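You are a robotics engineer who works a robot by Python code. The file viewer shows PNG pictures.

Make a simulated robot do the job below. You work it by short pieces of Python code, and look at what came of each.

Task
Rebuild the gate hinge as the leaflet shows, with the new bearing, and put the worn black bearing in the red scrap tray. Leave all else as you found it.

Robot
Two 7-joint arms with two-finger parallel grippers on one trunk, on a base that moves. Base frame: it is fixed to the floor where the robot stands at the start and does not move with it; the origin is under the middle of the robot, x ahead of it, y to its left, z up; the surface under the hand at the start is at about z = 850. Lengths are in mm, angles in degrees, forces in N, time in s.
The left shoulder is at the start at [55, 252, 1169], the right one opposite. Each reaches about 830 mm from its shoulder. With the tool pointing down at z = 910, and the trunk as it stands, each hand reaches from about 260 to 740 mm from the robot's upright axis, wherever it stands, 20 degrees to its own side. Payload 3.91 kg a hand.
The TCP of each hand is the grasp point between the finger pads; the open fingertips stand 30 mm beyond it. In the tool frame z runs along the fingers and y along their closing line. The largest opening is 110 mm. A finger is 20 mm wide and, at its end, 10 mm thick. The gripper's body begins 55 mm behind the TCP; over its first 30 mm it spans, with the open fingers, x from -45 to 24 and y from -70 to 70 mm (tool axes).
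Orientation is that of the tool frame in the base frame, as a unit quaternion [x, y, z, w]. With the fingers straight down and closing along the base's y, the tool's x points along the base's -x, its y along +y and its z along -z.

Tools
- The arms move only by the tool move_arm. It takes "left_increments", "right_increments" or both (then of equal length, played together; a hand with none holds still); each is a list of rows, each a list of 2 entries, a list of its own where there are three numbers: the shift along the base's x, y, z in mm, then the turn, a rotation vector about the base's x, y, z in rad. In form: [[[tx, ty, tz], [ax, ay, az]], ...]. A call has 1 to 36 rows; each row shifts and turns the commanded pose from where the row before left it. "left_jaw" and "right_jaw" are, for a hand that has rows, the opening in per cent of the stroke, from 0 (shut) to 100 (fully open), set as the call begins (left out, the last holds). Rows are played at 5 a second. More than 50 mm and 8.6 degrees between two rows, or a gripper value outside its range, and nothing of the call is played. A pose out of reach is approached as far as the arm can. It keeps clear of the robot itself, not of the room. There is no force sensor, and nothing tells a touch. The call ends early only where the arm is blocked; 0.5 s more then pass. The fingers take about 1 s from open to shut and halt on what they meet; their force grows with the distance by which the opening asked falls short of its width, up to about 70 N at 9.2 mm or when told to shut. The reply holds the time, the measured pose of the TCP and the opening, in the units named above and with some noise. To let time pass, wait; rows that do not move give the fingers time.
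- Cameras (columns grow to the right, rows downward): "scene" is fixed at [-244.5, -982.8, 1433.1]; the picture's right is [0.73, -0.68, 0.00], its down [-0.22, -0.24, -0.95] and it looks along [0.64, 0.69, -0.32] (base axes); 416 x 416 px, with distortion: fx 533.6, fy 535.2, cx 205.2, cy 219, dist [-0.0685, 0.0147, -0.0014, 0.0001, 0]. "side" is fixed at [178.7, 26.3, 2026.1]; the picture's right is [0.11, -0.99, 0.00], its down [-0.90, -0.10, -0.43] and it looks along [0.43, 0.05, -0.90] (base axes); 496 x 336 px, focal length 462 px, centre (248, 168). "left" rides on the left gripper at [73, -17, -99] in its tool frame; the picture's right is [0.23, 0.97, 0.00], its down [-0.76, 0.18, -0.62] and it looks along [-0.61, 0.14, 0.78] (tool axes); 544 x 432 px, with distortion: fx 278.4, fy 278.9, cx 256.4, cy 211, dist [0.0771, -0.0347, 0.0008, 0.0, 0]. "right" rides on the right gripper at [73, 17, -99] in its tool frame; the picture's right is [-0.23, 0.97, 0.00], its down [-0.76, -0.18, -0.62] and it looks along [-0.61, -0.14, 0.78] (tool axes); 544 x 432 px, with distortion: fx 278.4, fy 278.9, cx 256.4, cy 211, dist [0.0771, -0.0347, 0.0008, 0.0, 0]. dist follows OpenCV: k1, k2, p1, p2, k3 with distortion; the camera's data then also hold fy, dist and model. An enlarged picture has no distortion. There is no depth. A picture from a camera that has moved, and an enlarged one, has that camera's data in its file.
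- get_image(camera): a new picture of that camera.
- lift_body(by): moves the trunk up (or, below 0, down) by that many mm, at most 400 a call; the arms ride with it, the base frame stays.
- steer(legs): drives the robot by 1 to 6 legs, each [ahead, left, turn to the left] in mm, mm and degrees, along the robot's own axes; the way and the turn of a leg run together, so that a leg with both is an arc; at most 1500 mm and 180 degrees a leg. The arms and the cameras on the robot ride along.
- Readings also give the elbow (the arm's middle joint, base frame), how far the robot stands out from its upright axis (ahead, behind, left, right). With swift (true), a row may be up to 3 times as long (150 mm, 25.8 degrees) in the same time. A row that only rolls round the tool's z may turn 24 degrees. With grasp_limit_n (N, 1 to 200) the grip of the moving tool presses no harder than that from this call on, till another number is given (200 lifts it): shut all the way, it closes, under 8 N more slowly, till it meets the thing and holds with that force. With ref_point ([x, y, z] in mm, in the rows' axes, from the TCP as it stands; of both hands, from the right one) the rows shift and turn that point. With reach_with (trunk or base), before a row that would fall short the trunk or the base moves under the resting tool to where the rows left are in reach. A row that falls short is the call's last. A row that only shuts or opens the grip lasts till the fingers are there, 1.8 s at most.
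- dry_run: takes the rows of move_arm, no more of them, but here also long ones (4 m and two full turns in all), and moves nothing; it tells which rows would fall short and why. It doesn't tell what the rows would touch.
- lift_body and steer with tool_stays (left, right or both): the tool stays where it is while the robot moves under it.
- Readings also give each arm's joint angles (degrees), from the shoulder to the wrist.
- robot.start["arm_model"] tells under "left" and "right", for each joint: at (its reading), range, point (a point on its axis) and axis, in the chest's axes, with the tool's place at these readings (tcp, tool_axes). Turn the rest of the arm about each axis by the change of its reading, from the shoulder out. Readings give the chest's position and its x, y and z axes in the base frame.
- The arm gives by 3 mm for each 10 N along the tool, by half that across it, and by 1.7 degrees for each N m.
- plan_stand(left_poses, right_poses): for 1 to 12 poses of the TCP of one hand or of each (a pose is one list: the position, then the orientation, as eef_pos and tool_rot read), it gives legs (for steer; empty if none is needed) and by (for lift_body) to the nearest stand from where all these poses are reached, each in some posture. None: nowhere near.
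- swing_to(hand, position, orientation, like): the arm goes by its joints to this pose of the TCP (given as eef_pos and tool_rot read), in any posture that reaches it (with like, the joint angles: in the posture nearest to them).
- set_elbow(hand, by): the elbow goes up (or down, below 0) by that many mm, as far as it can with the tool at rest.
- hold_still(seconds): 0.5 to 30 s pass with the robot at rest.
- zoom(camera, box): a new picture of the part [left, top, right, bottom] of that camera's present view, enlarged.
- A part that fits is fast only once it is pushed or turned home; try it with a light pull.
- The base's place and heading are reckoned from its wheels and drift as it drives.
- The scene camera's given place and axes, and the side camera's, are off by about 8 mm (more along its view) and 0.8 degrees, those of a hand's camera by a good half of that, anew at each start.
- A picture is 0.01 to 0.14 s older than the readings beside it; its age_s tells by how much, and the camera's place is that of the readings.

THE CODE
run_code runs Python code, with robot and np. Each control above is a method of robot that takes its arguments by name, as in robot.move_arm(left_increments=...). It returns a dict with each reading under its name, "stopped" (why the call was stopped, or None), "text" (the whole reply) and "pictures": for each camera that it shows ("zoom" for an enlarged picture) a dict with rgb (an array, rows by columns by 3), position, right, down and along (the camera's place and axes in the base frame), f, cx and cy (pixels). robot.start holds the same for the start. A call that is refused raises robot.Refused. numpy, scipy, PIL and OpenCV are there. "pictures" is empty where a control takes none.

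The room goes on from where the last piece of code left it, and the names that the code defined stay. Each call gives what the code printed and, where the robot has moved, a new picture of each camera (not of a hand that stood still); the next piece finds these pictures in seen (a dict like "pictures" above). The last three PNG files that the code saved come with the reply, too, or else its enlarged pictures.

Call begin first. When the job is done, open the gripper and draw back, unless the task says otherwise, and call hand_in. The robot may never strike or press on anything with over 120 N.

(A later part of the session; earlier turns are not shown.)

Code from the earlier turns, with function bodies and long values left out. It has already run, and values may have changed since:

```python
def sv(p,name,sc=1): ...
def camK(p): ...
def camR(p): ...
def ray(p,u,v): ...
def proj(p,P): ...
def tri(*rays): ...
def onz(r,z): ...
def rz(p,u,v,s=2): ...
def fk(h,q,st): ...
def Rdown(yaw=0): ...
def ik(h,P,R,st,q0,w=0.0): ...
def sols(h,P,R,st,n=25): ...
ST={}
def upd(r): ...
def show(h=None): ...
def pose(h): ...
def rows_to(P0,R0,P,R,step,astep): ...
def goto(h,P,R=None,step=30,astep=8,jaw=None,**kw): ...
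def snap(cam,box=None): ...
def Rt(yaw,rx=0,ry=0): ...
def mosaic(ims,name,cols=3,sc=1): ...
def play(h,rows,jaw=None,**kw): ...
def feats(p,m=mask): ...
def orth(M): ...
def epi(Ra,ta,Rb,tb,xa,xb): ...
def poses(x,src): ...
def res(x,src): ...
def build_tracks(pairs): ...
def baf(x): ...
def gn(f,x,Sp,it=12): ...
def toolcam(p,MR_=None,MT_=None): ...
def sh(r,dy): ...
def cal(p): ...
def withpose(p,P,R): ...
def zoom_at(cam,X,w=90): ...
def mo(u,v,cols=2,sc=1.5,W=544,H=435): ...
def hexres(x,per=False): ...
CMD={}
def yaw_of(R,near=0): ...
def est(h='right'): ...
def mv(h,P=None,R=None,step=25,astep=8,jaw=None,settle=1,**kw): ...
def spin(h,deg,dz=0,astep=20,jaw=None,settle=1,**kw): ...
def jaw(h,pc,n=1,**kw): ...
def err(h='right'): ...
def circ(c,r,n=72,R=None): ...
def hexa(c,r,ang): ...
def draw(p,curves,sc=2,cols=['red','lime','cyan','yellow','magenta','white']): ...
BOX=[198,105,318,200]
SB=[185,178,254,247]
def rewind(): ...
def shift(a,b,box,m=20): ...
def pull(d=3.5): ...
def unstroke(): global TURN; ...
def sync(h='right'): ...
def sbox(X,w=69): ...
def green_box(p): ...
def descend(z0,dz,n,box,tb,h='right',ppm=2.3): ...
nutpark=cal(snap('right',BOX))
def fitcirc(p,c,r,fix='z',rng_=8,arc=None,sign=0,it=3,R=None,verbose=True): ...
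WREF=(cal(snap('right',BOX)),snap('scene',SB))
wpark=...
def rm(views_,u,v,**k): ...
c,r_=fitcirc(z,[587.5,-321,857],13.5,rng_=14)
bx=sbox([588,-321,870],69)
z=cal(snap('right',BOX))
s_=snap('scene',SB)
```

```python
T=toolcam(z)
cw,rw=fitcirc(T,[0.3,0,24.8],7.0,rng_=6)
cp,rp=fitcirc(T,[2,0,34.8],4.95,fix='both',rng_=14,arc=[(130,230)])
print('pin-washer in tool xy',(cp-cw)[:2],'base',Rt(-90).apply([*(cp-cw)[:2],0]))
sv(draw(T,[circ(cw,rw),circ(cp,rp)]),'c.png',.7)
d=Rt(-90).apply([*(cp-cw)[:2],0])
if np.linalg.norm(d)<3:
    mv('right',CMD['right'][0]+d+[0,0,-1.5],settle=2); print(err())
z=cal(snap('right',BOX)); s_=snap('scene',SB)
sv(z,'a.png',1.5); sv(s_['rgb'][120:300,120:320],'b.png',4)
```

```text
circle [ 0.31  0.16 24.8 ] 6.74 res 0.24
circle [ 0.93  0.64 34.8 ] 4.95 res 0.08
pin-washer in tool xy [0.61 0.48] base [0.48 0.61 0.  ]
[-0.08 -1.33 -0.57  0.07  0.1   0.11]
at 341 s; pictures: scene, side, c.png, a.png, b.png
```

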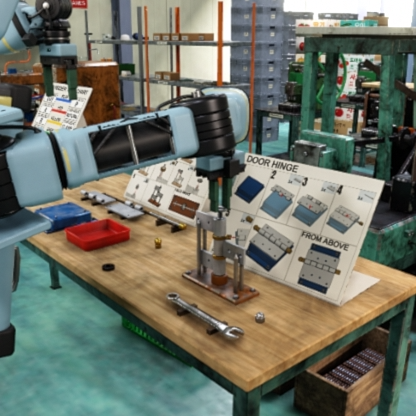

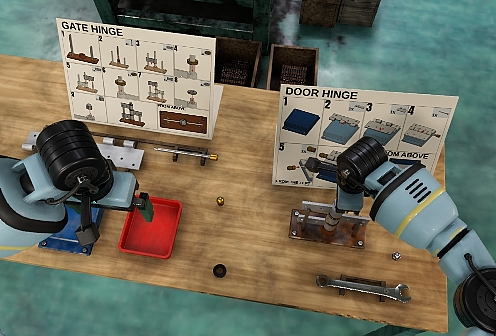

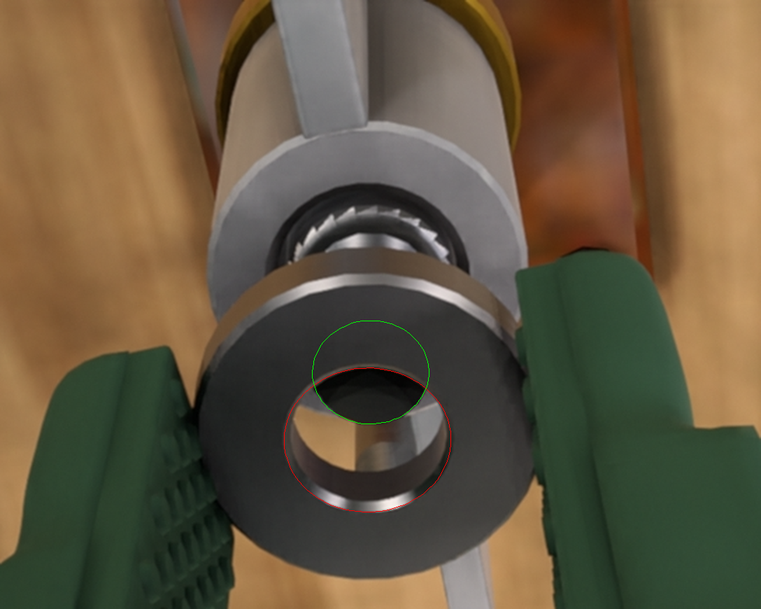

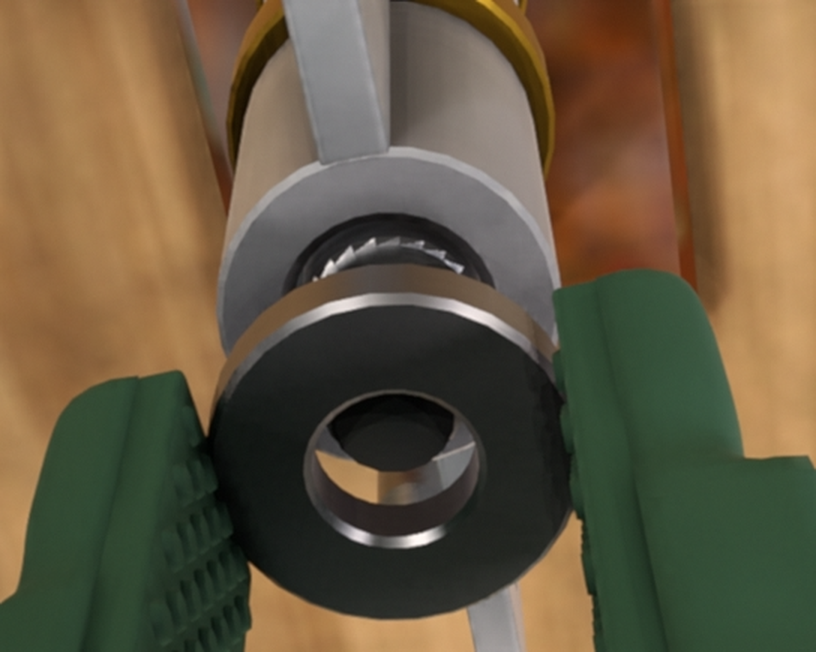

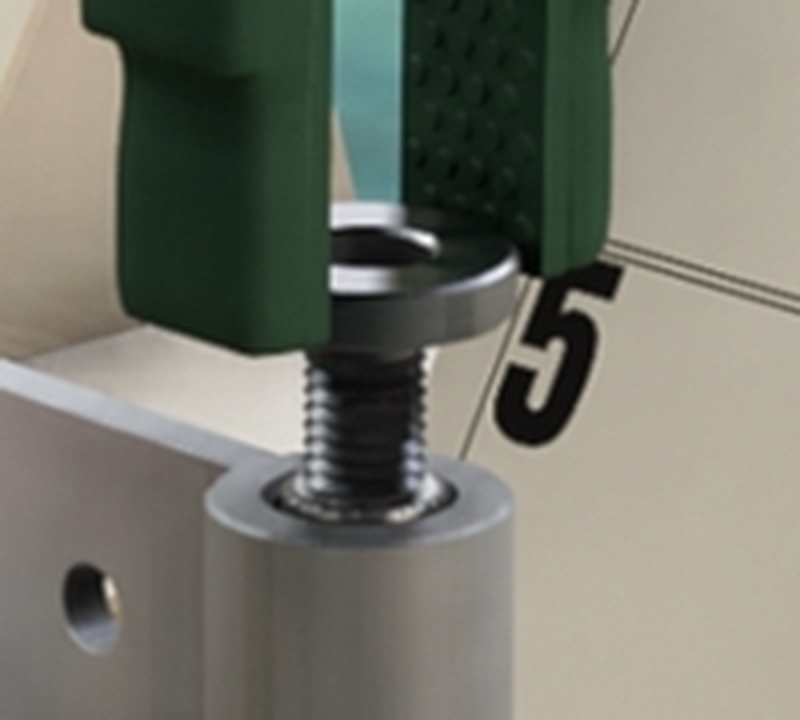

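```python
hit,ims=descend(None,2,12,SB,(142,30,198,200),ppm=2.4)
z=cal(snap('right',BOX)); sv(z,'a.png',1.5); sv(ims[-1],'b.png',2)
```

```text
cmd 1072.5 px [0.3  3.14] 0.995 est z 1073.4 [-0.33 -1.05] [0.12 0.08 0.09] 26.7
cmd 1070.5 px [-0.04  5.77] 0.994 est z 1070.8 [-0.53 -1.02] [0.11 0.06 0.1 ] 26.7
cmd 1068.5 px [-0.29  3.07] 0.994 est z 1069.6 [-0.7  -0.14] [0.15 0.09 0.08] 26.7
cmd 1066.5 px [2.04 4.85] 0.992 est z 1067.9 [-0.43 -1.72] [0.13 0.1  0.08] 26.7
cmd 1064.5 px [-0.35  5.55] 0.982 est z 1065.9 [-0.83 -1.65] [0.09 0.06 0.1 ] 26.7
cmd 1062.5 px [-0.08  3.24] 0.994 est z 1063.8 [ 0.26 -1.16] [0.12 0.11 0.12] 26.7
cmd 1060.5 px [-0.09  5.07] 0.975 est z 1061.3 [-0.91 -1.03] [0.1  0.1  0.09] 26.7
cmd 1058.5 px [0.11 4.84] 0.981 est z 1060.1 [-0.2  -1.31] [0.08 0.13 0.11] 26.7
cmd 1056.5 px [-0.03  3.97] 0.982 est z 1058.3 [-0.45 -1.08] [0.12 0.04 0.06] 26.7
cmd 1054.5 px [-0.2   3.61] 0.98 est z 1057.5 [-1.25 -1.63] [0.06 0.07 0.07] 26.7
cmd 1052.5 px [-0.    0.08] 0.998 est z 1057.5 [-1.24 -1.46] [0.08 0.04 0.06] 26.7
at 349 s; pictures: scene, right, side, a.png, b.png
```

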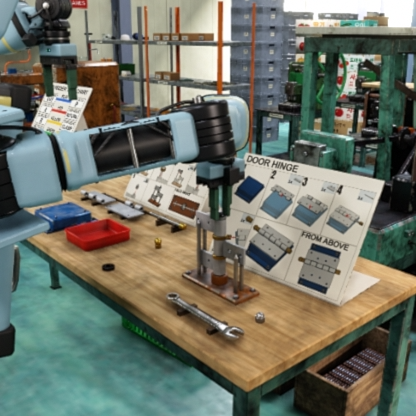

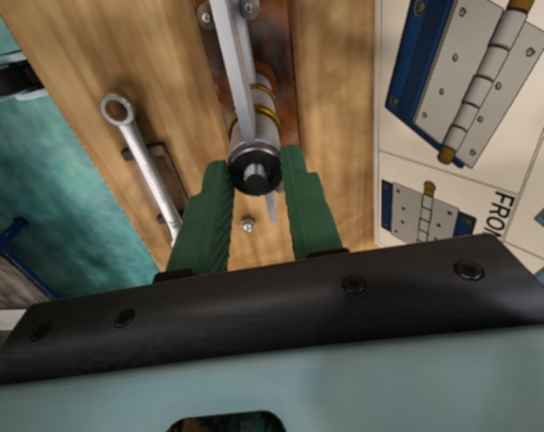

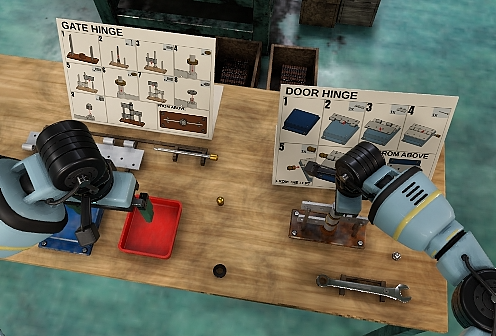

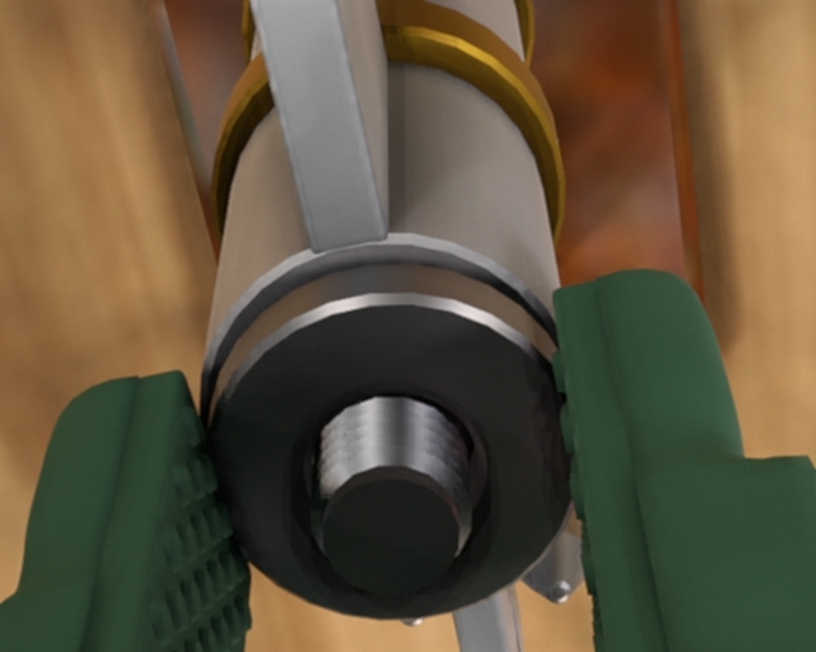

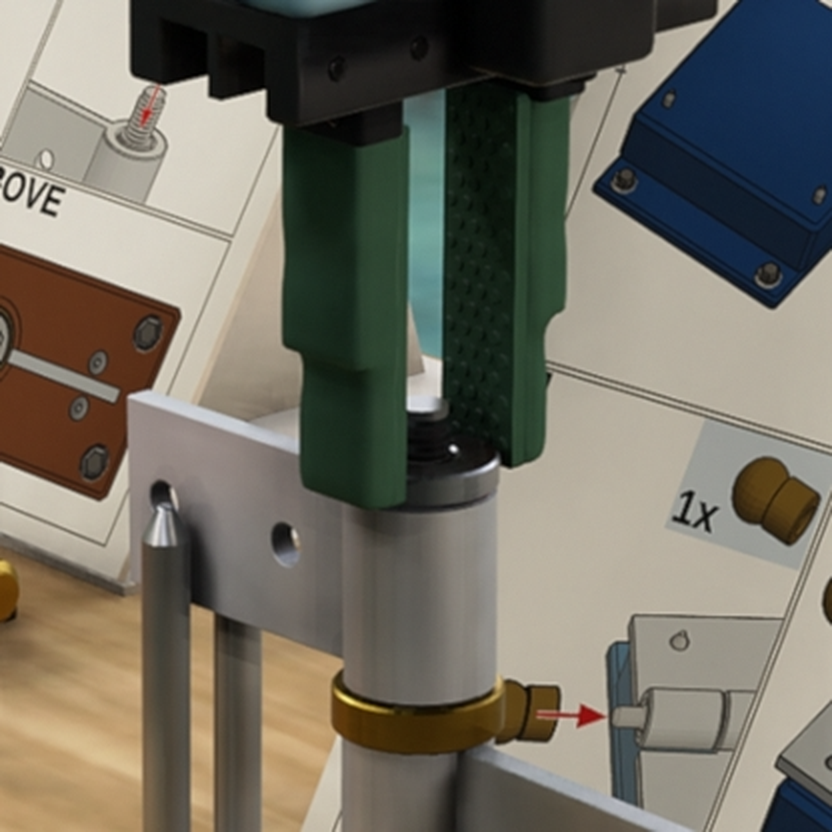

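```python
mv('right',CMD['right'][0]+[0,0,3.0])
jaw('right',38,2)
mv('right',CMD['right'][0]+[0,0,20],step=6); mv('right',CMD['right'][0]+[0,0,30],step=15); sync()
sv(snap('scene',SB),'b.png',2)
mv('right',[520.5,-314.5,1105],Rt(0),jaw=40)
mv('right',[520.5,-314.5,970],step=30); print(sync())
mv('right',[520.5,-314.5,915],step=12,settle=2); print(sync()); show('right')
z=cal(snap('right',[180,80,340,208]))
sv(draw(z,[hexa([520.6,-314.3,862.5],10.78,0)]),'a.png')
```

```text
[-1.43 -0.97  0.6   0.02  0.13 -0.33]
[ 1.13  1.05 -1.58  0.05  0.2  -0.24]
right [521.5, -313.4, 913.6] [0.003, 1.0, 0.0, -0.002] w 43.9 [94.5, 44.1, -105.2, 79.9, -91.1, 70.0, -143.1]
chest [-4.3, -0.3, 1251.1] [0.9821, 0.0, -0.1884] t 358.2 [2.5, -2.5, 0.0]
at 358 s; pictures: scene, right, side, b.png, a.png
```

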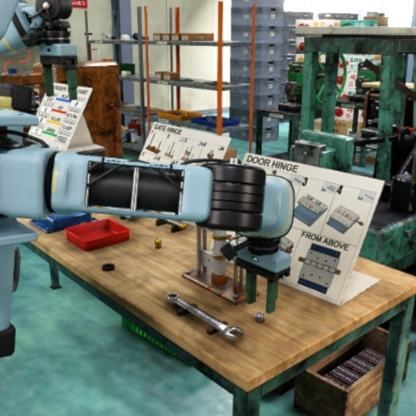

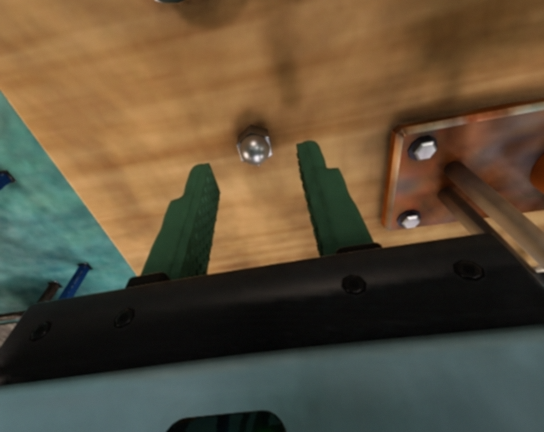

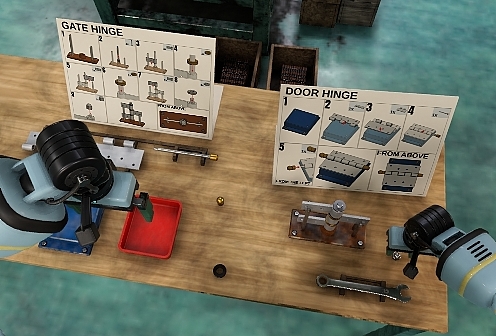

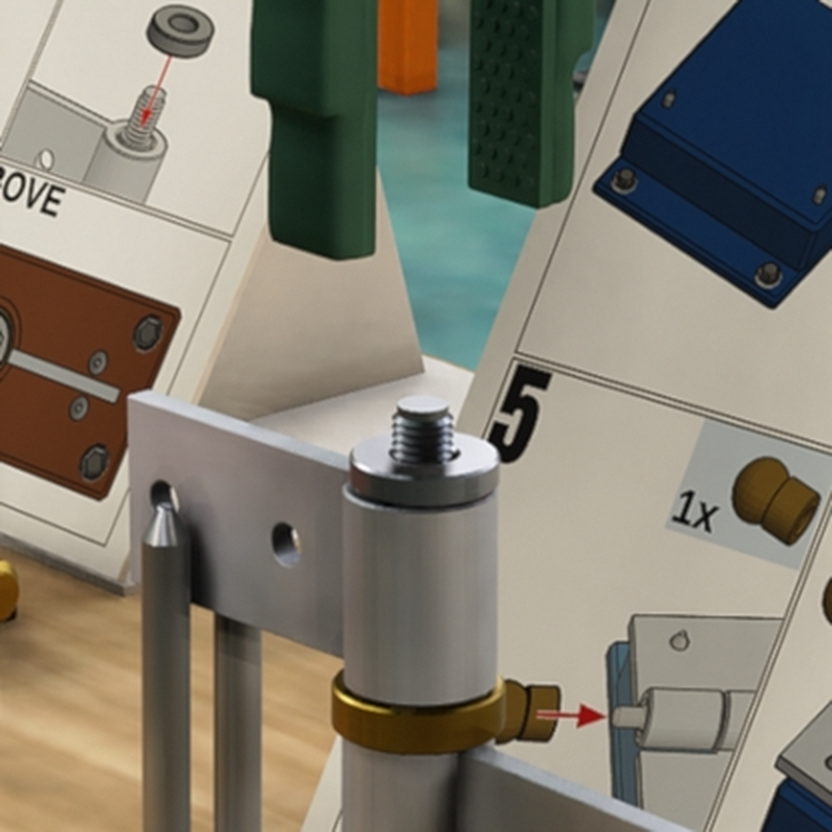

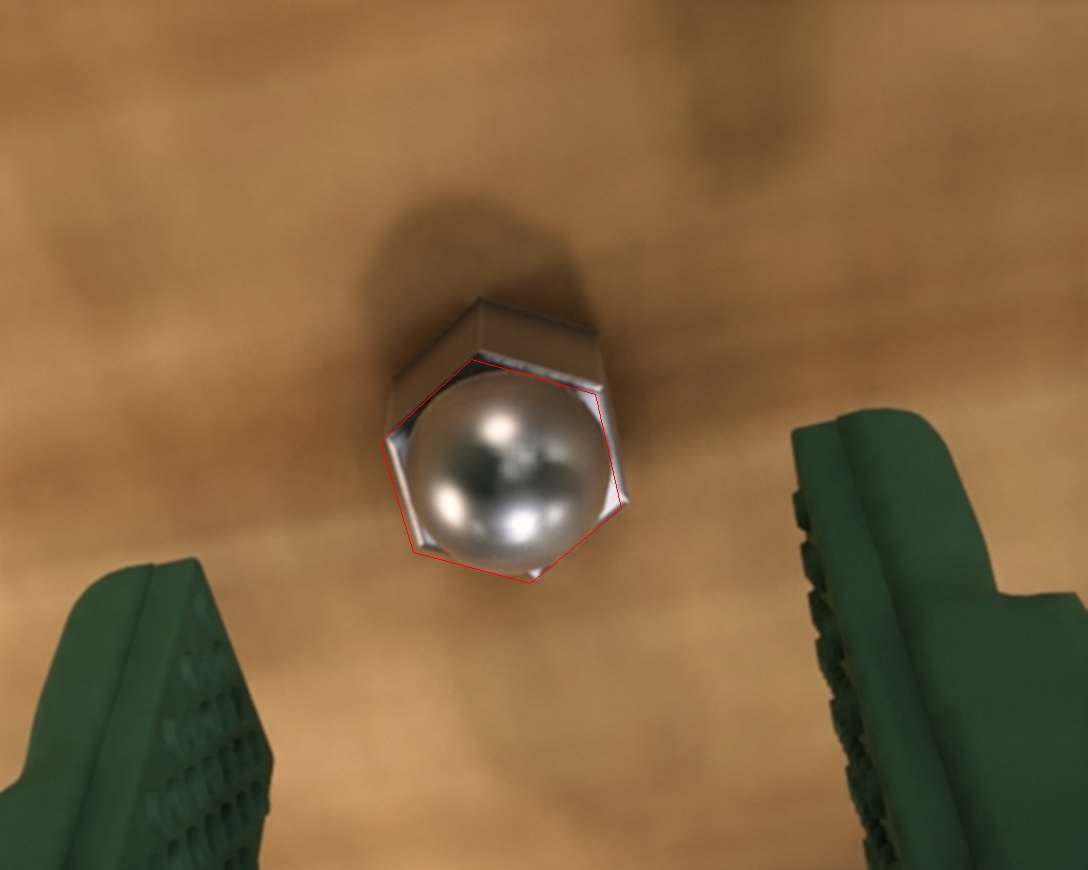

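```python
mv('right',[520.1,-313.9,890],step=8,settle=2); print(err())
mv('right',[520.1,-313.9,883.7],step=3,settle=2); e=err(); print(e)
z=cal(snap('right',BOX)); print(shift(nutpark,z,(165,190,360,400),m=25))
zt_=z['P'][2]-862.6
sv(draw(toolcam(z),[hexa([0,0,zt_],10.78,0)]),'a.png'); print(zt_)
bx=sbox([520,-315,870]); sv(snap('scene',bx),'b.png',2)
```

```text
[-1.4  -1.46  0.84  0.02  0.23 -0.33]
[-0.64 -1.23  0.1  -0.01  0.23 -0.3 ]
(array([6.75, 6.33]), 0.9945124983787537)
21.202958152410588
at 360 s; pictures: scene, right, side, a.png, b.png
```

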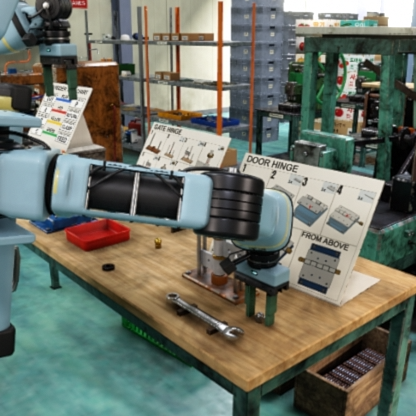

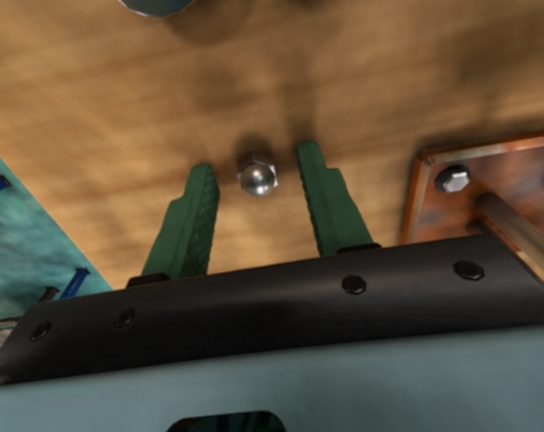

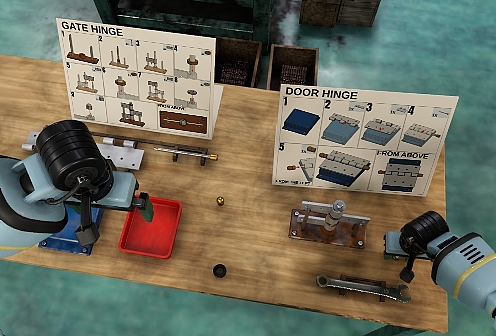

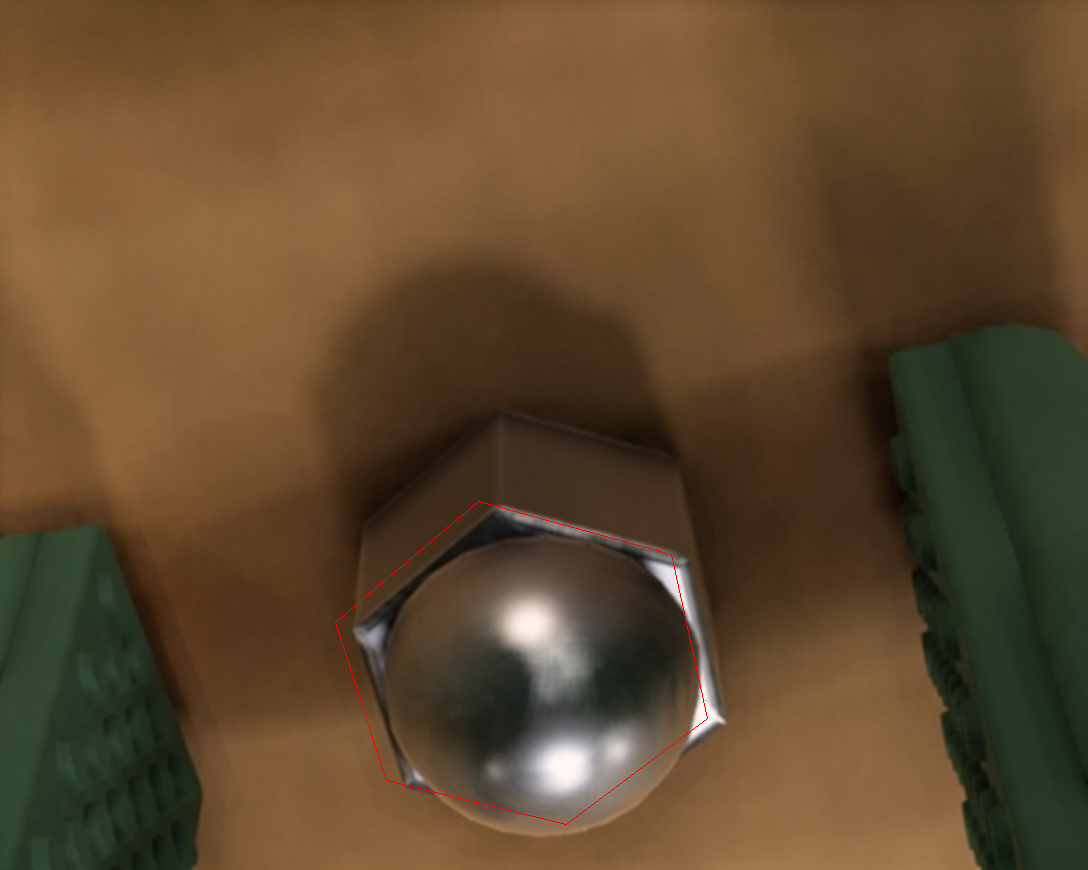

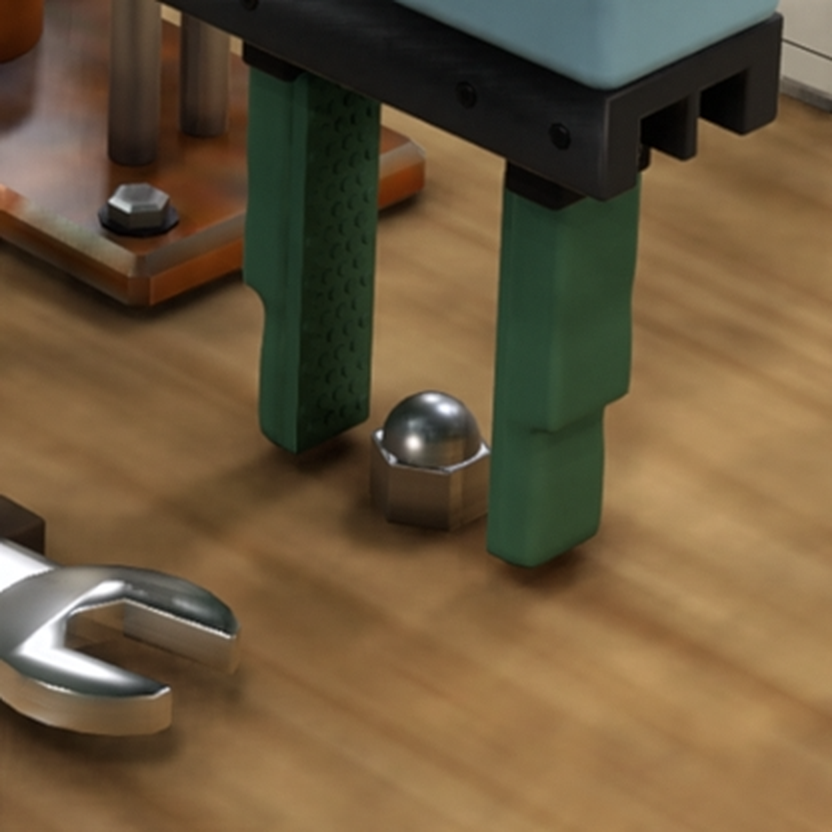

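```python
mv('right',CMD['right'][0]+[0.4,0.9,0],settle=2)
jaw('right',0,2,grasp_limit_n=200); print(ST['right_width'],est()[0])
mv('right',CMD['right'][0]+[0,0,30],step=8); print(ST['right_width'])
mv('right',[520,-314,1110],step=30); mv('right',[573.3,-134.8,1110],Rt(-2.8,0,-0.15)); print(sync())
mv('right',[573.3,-134.8,1090],step=6,settle=2); print(sync())
mv('right',[573.3,-134.8,1079],step=3,settle=2); print(err()); show('right')
z=cal(snap('right',BOX)); s_=snap('scene',SB)
sv(draw(toolcam(z),[hexa([0,0,21.2],10.78,0),circ([0,0,z['P'][2]-1032],13.7)]),'a.png'); sv(s_['rgb'][120:300,120:320],'b.png',4)
```

```text
17.8 [ 519.74 -313.53  884.36]
17.8
[-1.73 -2.    0.99 -0.21  0.01  0.09]
[ 0.15  1.76 -0.15 -0.2   0.08  0.23]
[ 0.96  0.46 -0.56 -0.24  0.1   0.21]
right [574.4, -134.7, 1079.1] [0.022, 1.0, -0.002, 0.001] w 17.8 [107.8, 19.2, -98.8, 65.6, -81.6, 86.9, -131.7]
chest [-3.8, 1.0, 1250.1] [0.9821, 0.0, -0.1886] t 369.9 [2.5, -2.5, 0.0]
at 370 s; pictures: scene, right, side, a.png, b.png
```

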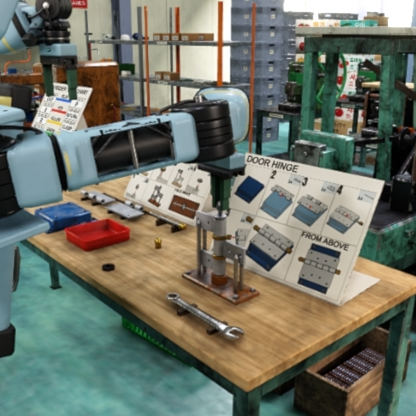

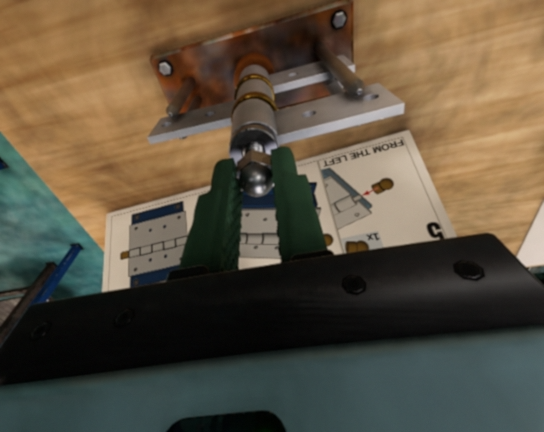

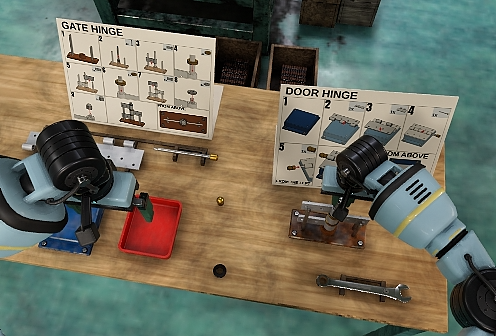

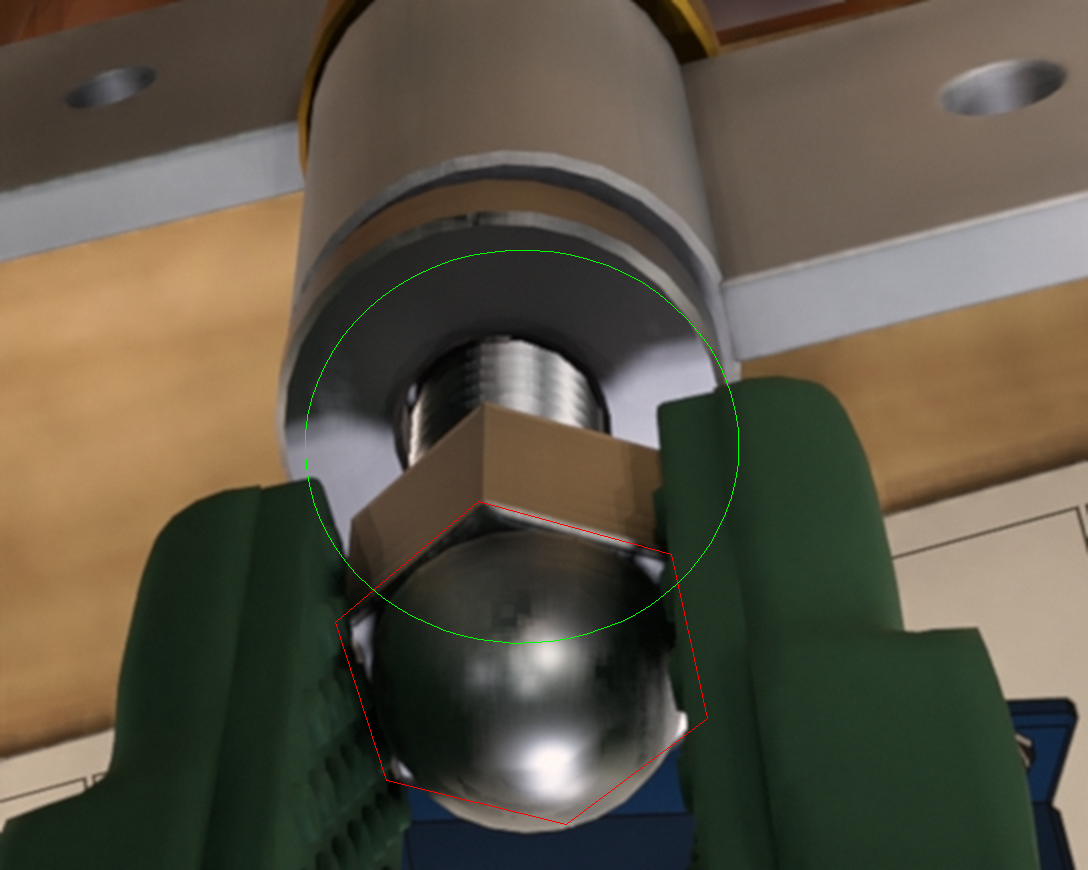

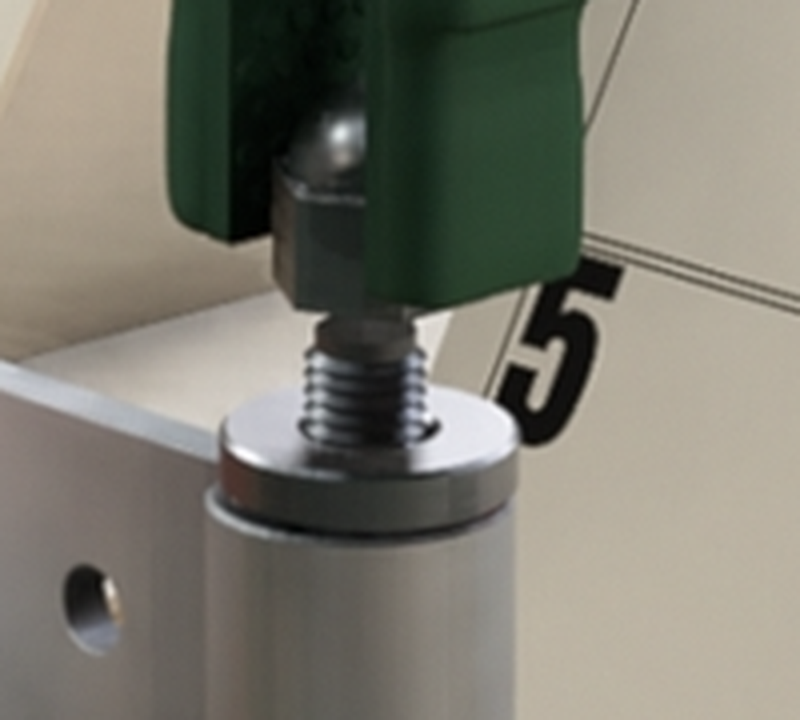

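```python
def pin_off(z):
    T=toolcam(z); zz=z['P'][2]-1031.6
    best=None
    c,r=fitcirc(T,[0.8,-0.3,zz],6.6,fix='both',rng_=14,arc=[(-55,55)],sign=0)
    return c
T=toolcam(z); print(onz(rz(T,502,428),z['P'][2]-1032))
mv('right',CMD['right'][0]+[-1.6,-0.9,-1.5],settle=2); print(err())
z=cal(snap('right',BOX)); s_=snap('scene',SB)
sv(draw(toolcam(z),[hexa([0,0,21.2],10.78,0),circ([0,0,z['P'][2]-1032],13.7),circ([0,0,z['P'][2]-1032],6.7)]),'a.png'); sv(s_['rgb'][120:300,120:320],'b.png',4)
```

```text
[ 2.26 -0.78 46.44]
[ 2.09 -0.39 -0.09 -0.22 -0.    0.22]
at 371 s; pictures: scene, side, a.png, b.png
```

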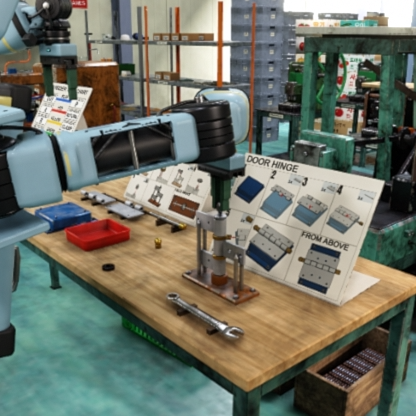

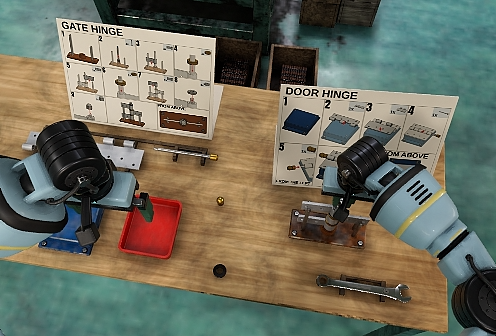

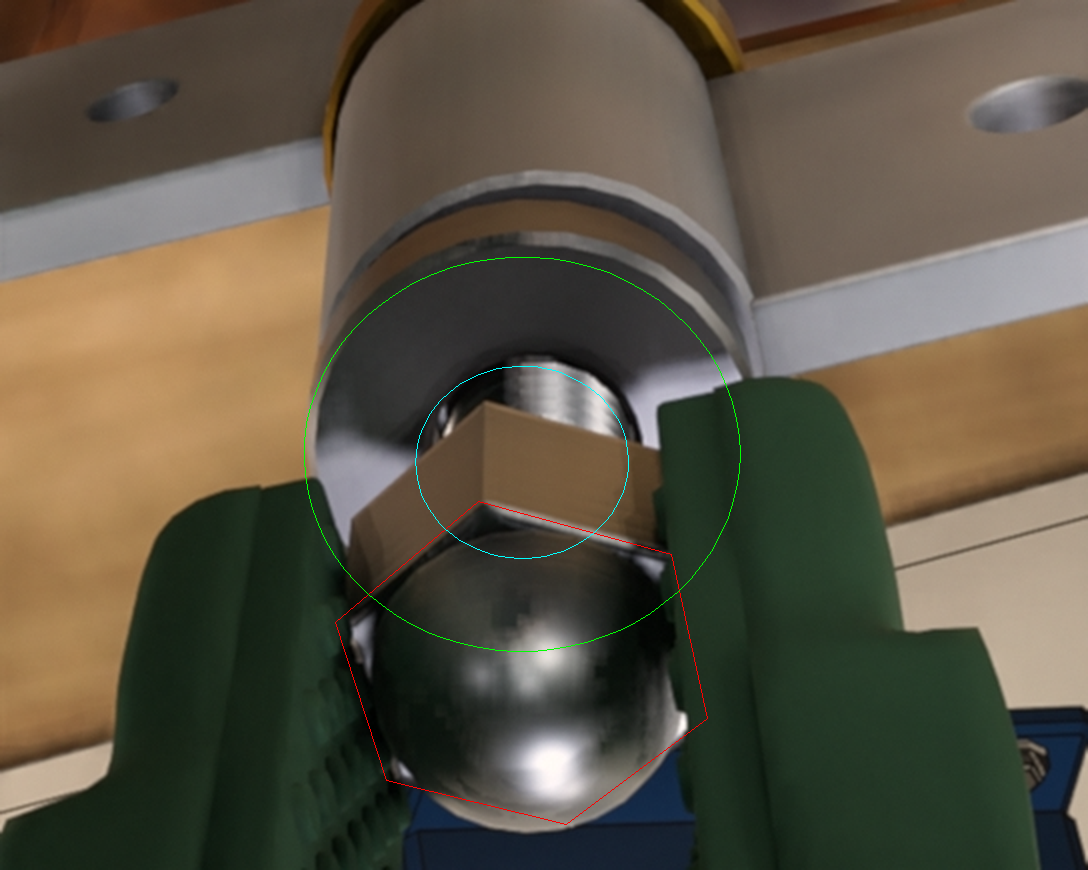

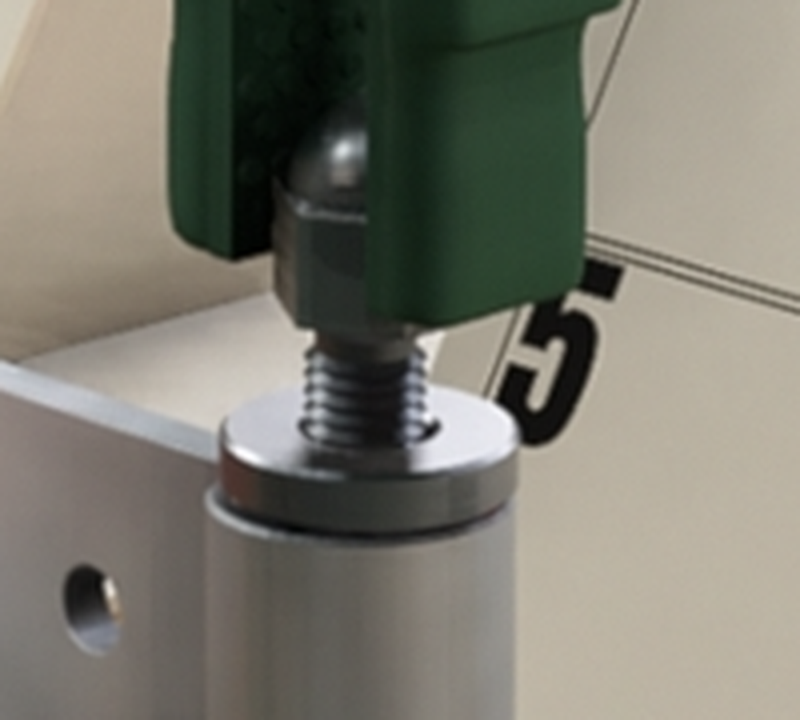

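```python
mv('right',CMD['right'][0]+[-0.8,0.6,-1.0],settle=2); print(err())
z=cal(snap('right',BOX)); s_=snap('scene',SB)
sv(draw(toolcam(z),[hexa([0,0,21.2],10.78,0),circ([0,0,z['P'][2]-1032],13.7),circ([0,0,z['P'][2]-1032],6.7)]),'a.png'); sv(s_['rgb'][120:300,120:320],'b.png',4)
```

```text
[ 1.6   0.46 -0.77 -0.21  0.06  0.26]
at 371 s; pictures: scene, side, a.png, b.png
```

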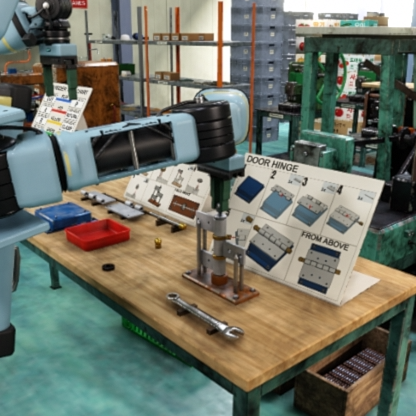

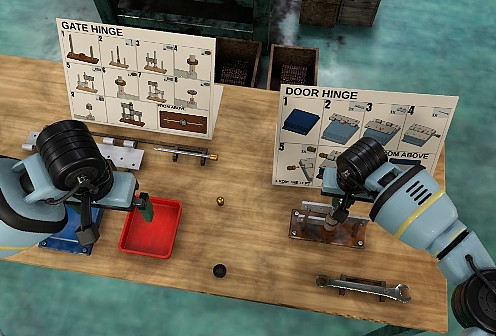

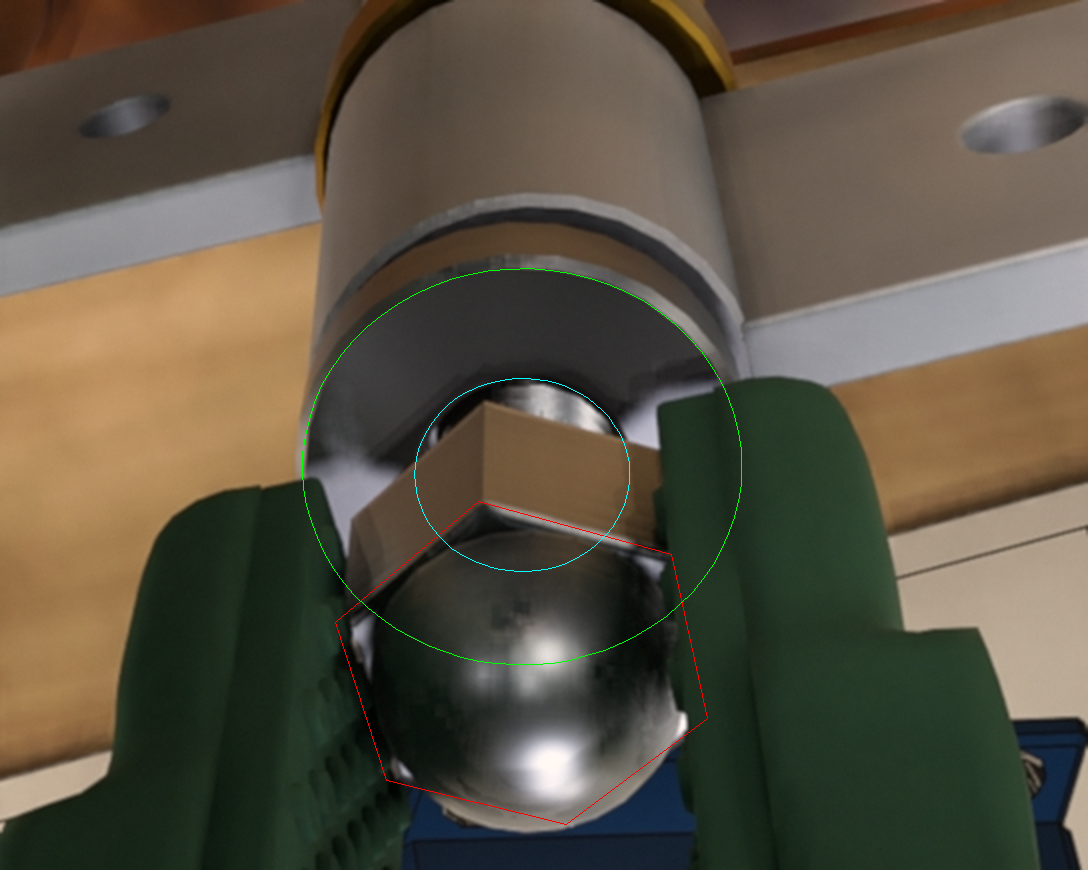

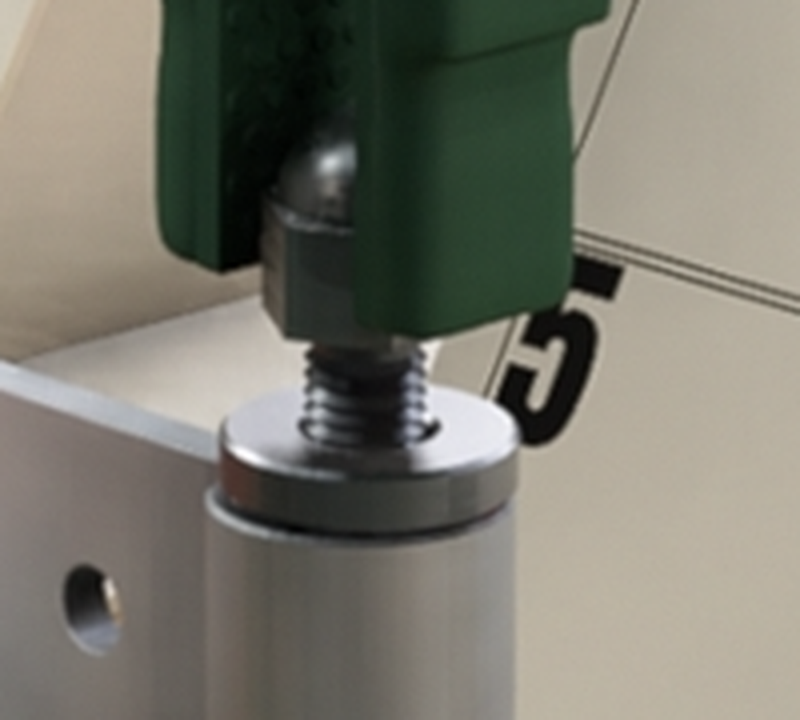

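```python
hit,ims=descend(None,1.5,7,SB,(205,60,275,200),ppm=2.4)
z=cal(snap('right',BOX)); s_=ims[-1]
sv(draw(toolcam(z),[hexa([0,0,21.2],10.78,0),circ([0,0,z['P'][2]-1032],13.7)]),'a.png'); sv(s_['rgb'][120:300,120:320],'b.png',4)
```

```text
cmd 1075.0 px [0.17 0.26] 0.976 est z 1074.7 [ 0.97 -0.04] [-0.24  0.06  0.21] 17.8
at 372 s; pictures: scene, side, a.png, b.png
```

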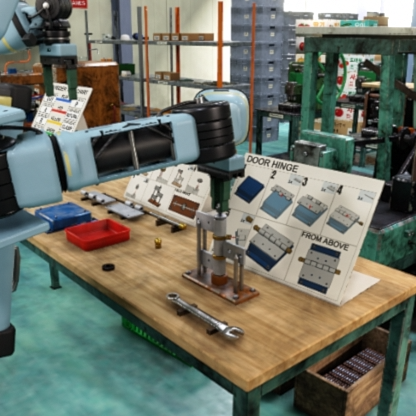

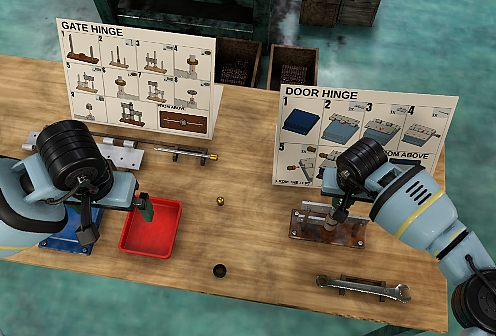

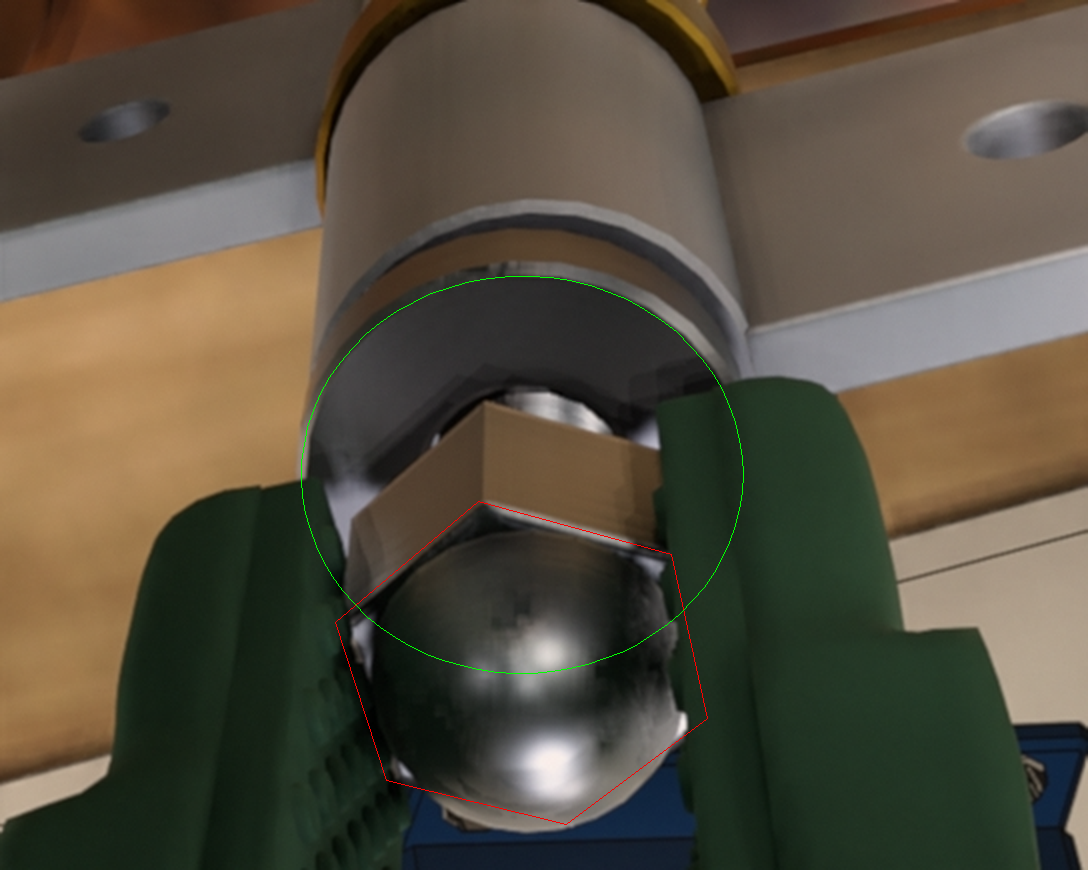

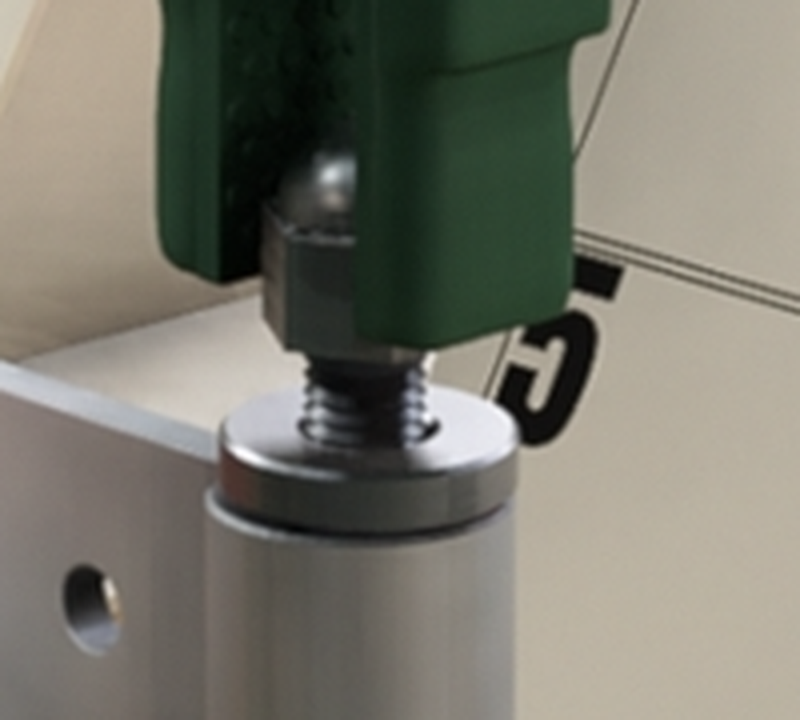

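```python
hit,ims=descend(None,1.5,6,SB,(165,125,255,198),ppm=2.4)
z=cal(snap('right',BOX)); s_=ims[-1]
sv(draw(toolcam(z),[hexa([0,0,21.2],10.78,0),circ([0,0,z['P'][2]-1032],13.7)]),'a.png'); sv(s_['rgb'][120:300,120:320],'b.png',4)
```

```text
cmd 1073.5 px [-2.36  5.05] 0.972 est z 1072.2 [ 1.39 -0.04] [-0.19  0.08  0.19] 17.8
cmd 1072.0 px [0.2  2.67] 0.982 est z 1072.7 [1.16 0.51] [-0.2   0.16  0.23] 17.8
cmd 1070.5 px [-0.55  0.11] 0.992 est z 1072.7 [1.1  0.64] [-0.21  0.14  0.23] 17.8
at 374 s; pictures: scene, right, side, a.png, b.png
```

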